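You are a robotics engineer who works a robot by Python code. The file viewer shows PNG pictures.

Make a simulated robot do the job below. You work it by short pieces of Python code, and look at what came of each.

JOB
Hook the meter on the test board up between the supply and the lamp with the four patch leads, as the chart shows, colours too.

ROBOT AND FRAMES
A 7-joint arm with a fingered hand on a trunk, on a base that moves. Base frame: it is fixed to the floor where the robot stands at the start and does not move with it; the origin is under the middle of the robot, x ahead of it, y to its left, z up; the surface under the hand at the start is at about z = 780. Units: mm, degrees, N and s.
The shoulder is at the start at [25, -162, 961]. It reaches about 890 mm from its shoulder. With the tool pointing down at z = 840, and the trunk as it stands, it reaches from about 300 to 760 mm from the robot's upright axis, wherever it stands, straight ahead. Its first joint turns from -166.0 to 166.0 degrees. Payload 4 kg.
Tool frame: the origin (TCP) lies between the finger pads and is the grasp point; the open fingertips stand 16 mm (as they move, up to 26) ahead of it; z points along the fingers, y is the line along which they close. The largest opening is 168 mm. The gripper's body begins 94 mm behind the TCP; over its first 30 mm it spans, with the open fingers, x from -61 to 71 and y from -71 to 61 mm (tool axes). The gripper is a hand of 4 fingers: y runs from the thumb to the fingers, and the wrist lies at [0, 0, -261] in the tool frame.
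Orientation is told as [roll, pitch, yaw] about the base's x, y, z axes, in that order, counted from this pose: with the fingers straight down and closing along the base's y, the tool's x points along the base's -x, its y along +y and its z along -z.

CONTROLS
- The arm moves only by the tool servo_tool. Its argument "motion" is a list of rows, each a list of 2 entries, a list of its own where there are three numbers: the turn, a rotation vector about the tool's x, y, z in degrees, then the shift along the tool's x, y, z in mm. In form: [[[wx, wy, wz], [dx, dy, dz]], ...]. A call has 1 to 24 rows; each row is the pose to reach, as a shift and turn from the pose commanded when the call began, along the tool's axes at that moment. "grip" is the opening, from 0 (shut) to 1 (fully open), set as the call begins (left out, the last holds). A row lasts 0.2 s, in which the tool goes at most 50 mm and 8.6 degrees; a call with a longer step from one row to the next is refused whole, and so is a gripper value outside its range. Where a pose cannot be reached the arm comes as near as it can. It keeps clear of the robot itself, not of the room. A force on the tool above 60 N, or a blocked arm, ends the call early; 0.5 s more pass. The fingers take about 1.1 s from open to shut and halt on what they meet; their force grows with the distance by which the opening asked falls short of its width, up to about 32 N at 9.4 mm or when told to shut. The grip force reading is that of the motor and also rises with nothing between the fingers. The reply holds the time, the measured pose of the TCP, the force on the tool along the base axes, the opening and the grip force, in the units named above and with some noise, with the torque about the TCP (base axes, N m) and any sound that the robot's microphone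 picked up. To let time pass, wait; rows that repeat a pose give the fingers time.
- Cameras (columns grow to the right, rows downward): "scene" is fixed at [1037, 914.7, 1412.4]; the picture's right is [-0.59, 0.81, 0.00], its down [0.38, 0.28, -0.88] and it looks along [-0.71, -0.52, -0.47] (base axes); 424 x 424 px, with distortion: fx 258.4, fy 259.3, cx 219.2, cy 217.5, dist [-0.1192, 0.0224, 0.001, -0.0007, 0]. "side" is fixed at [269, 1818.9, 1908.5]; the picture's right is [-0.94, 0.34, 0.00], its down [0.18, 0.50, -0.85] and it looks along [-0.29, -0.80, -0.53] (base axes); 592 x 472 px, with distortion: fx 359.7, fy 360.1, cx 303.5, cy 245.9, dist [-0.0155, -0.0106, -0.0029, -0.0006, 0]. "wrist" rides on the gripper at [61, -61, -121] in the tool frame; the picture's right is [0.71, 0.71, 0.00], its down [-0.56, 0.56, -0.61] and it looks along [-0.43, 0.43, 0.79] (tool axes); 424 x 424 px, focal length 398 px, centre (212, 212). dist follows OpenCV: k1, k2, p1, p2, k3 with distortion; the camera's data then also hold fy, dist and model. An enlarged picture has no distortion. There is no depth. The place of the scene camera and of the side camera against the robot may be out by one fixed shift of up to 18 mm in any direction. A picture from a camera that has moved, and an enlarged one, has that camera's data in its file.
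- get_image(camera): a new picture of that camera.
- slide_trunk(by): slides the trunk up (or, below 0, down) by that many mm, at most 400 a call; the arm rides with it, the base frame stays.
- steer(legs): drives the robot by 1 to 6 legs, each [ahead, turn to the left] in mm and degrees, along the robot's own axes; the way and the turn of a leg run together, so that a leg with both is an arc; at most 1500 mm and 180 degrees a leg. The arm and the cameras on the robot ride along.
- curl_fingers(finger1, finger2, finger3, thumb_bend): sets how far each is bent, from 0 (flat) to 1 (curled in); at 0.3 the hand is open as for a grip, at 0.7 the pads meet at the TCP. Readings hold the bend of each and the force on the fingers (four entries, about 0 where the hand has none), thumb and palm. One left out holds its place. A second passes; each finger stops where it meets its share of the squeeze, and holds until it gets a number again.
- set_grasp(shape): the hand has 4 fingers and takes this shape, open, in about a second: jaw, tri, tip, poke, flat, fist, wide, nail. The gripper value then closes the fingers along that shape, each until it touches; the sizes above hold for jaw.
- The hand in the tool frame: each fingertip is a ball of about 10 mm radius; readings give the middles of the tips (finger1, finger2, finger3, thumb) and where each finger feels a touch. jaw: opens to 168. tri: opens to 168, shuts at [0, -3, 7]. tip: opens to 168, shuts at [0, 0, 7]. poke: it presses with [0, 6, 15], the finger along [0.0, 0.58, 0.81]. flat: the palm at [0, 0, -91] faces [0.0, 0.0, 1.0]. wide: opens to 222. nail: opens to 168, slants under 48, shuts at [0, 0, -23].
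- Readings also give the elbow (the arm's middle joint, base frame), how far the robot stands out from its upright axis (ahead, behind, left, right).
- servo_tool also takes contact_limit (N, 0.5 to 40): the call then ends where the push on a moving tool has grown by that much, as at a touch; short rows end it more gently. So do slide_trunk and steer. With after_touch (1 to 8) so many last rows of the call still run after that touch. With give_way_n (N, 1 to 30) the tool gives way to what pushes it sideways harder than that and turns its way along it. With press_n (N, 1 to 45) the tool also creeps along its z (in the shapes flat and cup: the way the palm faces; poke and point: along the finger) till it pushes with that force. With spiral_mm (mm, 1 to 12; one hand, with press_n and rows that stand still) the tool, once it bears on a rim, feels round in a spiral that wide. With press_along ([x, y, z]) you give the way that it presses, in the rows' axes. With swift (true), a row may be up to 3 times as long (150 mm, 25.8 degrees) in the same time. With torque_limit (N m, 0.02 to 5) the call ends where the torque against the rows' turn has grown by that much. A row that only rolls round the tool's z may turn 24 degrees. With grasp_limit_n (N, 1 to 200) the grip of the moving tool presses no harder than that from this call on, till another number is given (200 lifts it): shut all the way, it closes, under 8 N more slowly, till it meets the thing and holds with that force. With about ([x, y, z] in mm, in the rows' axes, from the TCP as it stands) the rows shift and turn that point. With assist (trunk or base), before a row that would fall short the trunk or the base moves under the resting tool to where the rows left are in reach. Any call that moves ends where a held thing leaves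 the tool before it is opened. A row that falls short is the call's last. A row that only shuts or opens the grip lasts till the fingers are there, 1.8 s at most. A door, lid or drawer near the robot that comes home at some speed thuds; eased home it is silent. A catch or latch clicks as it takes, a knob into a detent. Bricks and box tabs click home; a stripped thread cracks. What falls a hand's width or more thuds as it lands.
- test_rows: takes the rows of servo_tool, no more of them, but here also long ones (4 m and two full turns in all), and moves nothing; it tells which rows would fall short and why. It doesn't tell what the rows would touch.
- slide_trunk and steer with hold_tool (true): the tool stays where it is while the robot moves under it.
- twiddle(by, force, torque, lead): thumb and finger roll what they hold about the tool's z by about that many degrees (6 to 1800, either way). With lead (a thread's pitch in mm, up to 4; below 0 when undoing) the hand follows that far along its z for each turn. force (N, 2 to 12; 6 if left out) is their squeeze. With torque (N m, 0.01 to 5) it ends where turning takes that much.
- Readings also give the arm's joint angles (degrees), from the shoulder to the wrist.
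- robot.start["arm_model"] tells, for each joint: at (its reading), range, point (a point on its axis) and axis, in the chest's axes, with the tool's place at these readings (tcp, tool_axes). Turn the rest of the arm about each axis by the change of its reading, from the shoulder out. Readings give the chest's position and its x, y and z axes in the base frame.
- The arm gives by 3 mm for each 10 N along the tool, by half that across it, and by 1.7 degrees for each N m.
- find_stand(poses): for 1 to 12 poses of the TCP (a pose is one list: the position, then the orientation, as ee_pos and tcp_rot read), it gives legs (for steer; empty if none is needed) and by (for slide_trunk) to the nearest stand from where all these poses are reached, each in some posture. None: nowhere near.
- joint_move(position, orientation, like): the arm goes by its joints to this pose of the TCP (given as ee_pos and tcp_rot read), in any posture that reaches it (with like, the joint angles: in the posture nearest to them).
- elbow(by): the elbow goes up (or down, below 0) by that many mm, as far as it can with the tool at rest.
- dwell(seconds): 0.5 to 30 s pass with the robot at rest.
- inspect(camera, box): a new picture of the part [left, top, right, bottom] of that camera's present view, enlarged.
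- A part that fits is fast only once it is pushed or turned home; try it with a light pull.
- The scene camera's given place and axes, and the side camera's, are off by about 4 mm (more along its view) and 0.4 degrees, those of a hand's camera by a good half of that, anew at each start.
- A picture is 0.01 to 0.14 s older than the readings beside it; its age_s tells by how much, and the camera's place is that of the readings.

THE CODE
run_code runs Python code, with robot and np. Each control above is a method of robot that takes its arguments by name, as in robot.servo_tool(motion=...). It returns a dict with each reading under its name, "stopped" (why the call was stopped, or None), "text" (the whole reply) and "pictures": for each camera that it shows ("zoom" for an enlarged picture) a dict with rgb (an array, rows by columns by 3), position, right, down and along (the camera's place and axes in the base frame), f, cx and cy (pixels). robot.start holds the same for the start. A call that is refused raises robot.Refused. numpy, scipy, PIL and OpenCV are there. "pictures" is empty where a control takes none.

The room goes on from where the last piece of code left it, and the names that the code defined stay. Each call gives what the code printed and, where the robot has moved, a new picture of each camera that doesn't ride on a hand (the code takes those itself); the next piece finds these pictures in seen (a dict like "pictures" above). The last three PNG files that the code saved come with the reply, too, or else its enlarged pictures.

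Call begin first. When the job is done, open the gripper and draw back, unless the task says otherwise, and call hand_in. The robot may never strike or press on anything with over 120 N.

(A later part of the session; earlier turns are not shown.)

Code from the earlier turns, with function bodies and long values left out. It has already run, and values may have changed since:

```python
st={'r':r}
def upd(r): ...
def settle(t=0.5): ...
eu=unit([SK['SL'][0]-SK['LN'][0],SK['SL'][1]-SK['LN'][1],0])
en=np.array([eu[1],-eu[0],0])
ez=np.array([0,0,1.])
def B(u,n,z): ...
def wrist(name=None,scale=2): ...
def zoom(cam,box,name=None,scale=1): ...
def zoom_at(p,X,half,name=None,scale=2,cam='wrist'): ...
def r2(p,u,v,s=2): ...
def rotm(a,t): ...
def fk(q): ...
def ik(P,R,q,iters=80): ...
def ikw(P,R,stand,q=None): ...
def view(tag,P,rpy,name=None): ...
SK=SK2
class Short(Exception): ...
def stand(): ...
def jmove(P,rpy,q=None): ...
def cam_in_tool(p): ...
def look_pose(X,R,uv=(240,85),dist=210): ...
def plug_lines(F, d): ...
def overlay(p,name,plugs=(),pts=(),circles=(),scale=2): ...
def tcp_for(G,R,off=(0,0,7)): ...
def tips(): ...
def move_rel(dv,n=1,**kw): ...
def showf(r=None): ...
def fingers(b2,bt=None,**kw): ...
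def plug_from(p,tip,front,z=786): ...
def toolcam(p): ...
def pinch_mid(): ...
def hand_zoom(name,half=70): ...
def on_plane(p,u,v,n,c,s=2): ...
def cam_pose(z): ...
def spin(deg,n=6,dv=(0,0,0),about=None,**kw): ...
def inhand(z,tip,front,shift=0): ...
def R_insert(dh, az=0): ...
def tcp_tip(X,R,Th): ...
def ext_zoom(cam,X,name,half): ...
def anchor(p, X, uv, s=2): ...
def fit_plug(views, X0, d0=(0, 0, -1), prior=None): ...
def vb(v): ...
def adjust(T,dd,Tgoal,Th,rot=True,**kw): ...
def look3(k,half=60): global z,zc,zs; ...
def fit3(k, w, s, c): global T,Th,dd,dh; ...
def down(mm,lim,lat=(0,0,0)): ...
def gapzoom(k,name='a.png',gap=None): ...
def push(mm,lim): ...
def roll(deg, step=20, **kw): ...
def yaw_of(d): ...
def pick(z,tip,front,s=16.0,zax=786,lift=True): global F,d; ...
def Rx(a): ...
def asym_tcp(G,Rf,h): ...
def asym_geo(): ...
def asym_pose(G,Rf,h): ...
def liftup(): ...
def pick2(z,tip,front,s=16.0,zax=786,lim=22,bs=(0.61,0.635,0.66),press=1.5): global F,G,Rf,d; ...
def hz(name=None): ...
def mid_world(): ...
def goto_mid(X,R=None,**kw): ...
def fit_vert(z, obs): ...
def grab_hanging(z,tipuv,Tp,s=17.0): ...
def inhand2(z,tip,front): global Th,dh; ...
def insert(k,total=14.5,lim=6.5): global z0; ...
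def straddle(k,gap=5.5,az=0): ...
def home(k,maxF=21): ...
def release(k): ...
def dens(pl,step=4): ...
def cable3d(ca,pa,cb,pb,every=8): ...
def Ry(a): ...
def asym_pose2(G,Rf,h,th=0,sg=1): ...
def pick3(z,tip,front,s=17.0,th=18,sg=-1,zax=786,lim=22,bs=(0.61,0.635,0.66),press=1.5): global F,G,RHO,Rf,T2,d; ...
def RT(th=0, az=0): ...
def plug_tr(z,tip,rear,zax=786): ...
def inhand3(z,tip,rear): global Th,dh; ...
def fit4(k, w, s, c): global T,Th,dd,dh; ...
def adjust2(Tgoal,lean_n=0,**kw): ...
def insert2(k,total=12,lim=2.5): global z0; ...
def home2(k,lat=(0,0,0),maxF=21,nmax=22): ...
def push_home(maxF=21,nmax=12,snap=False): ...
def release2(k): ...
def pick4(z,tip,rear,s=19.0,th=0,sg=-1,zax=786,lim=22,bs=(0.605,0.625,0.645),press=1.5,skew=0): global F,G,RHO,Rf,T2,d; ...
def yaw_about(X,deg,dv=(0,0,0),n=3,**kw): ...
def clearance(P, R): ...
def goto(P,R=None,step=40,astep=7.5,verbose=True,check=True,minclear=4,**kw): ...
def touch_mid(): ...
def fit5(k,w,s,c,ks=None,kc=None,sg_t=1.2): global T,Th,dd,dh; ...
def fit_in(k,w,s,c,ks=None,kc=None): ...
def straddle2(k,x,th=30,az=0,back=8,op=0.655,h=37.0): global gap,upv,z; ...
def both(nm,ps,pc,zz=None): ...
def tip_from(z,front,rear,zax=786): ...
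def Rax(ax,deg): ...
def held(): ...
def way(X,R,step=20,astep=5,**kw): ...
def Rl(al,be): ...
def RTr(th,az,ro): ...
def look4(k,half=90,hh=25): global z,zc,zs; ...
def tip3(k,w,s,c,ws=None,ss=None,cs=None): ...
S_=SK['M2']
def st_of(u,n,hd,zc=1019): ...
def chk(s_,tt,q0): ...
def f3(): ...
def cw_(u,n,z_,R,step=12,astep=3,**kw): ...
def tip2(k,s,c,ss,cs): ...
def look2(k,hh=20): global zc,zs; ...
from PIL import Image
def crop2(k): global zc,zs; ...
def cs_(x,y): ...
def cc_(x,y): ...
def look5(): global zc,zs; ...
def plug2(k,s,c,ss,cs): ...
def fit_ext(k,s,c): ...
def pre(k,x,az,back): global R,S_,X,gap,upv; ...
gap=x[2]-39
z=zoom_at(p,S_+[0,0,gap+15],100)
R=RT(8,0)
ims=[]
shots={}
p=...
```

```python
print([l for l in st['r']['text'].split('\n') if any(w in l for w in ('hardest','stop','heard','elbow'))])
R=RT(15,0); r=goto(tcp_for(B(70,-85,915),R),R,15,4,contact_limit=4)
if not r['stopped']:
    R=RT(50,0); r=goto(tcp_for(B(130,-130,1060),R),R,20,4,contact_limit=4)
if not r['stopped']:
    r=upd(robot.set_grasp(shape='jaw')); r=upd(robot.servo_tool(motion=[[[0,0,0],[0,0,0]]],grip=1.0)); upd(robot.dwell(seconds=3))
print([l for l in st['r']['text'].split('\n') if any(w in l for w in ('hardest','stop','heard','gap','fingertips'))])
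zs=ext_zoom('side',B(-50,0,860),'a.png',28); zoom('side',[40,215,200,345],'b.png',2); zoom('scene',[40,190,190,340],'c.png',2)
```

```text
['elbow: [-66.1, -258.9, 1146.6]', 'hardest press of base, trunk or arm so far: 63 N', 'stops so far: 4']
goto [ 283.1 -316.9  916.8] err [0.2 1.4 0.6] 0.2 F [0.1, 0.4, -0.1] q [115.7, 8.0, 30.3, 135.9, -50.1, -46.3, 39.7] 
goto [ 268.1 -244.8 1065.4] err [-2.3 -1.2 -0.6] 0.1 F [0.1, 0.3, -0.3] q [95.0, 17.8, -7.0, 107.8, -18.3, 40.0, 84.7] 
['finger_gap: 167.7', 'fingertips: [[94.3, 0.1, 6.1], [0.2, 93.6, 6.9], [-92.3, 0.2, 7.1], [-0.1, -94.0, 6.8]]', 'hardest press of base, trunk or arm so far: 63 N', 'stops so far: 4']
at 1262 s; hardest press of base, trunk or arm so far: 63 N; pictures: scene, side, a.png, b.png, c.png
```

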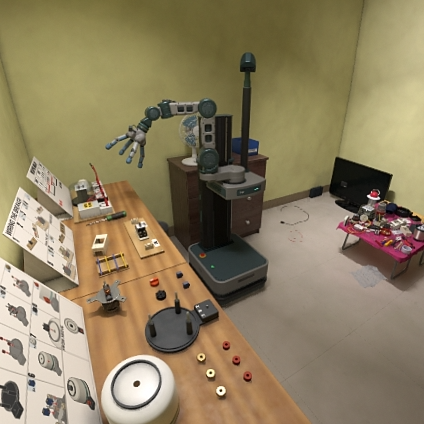

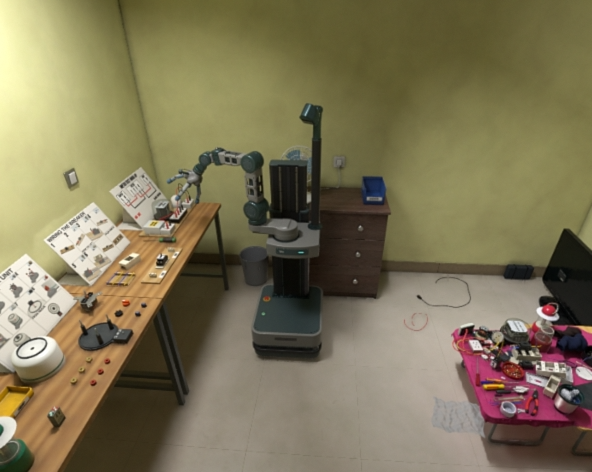

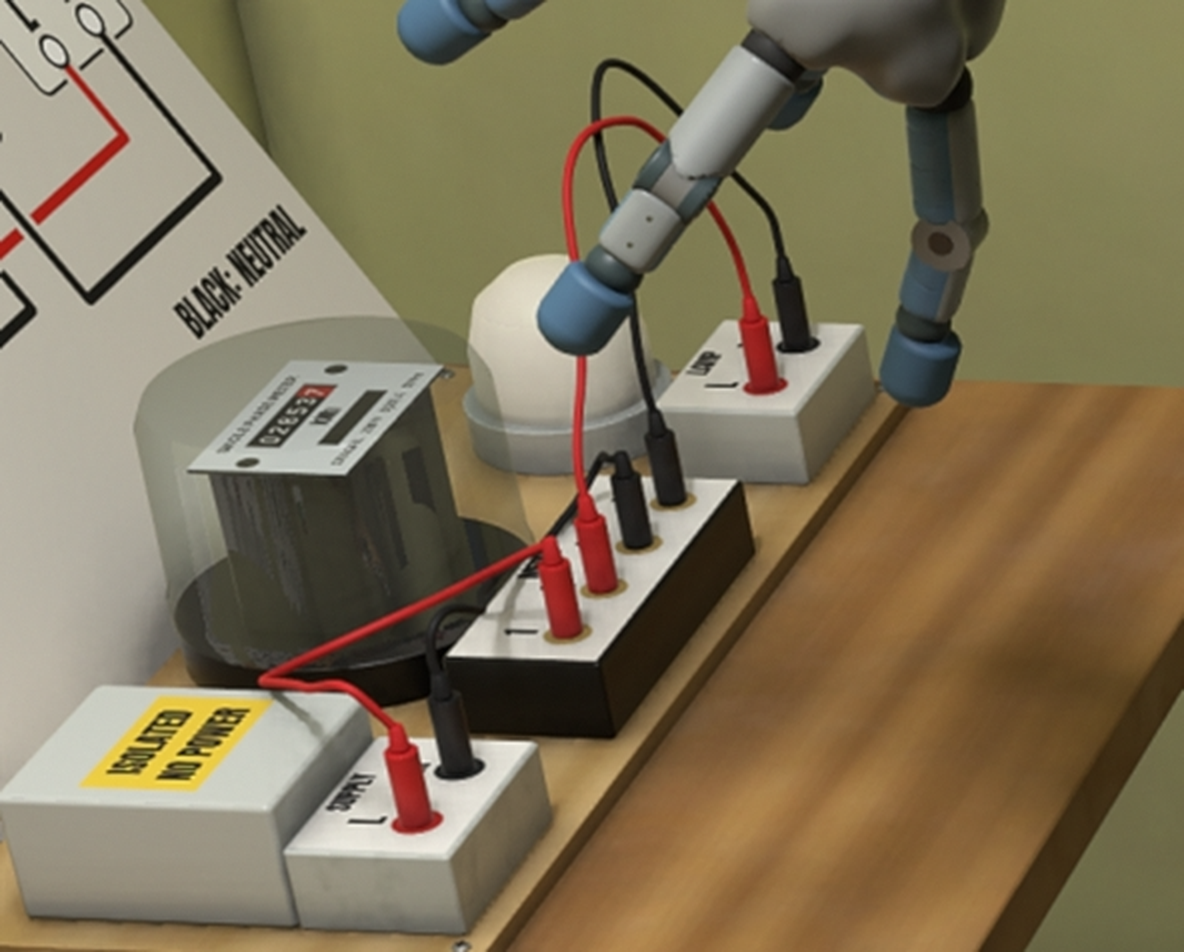

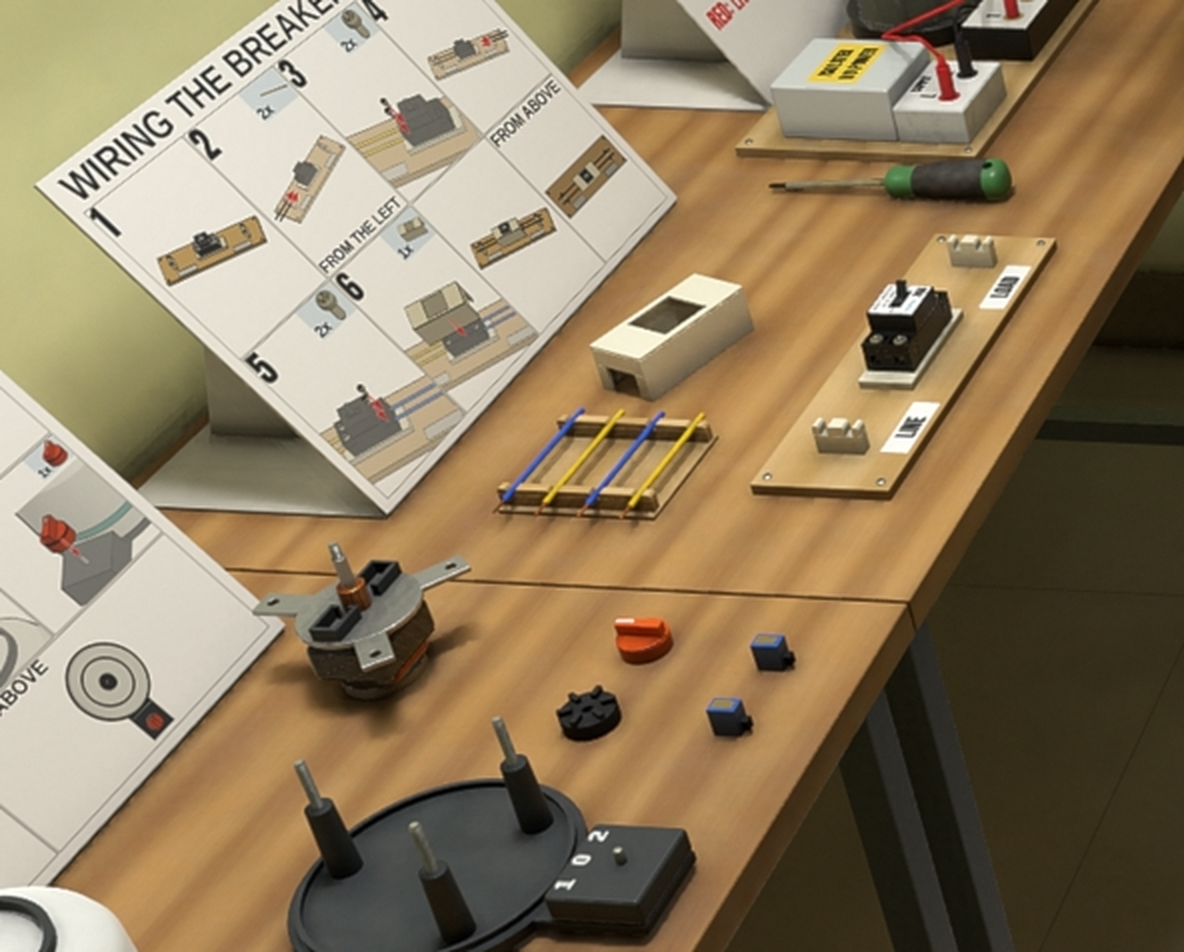

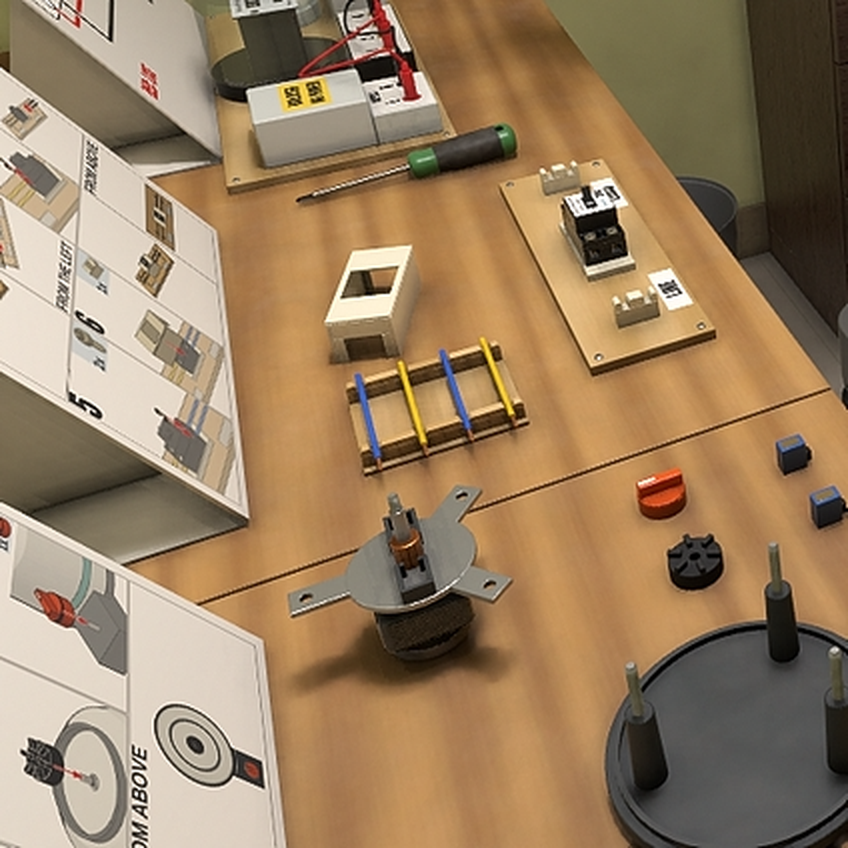

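Request:
hand_in()

```text
Handed in.
```

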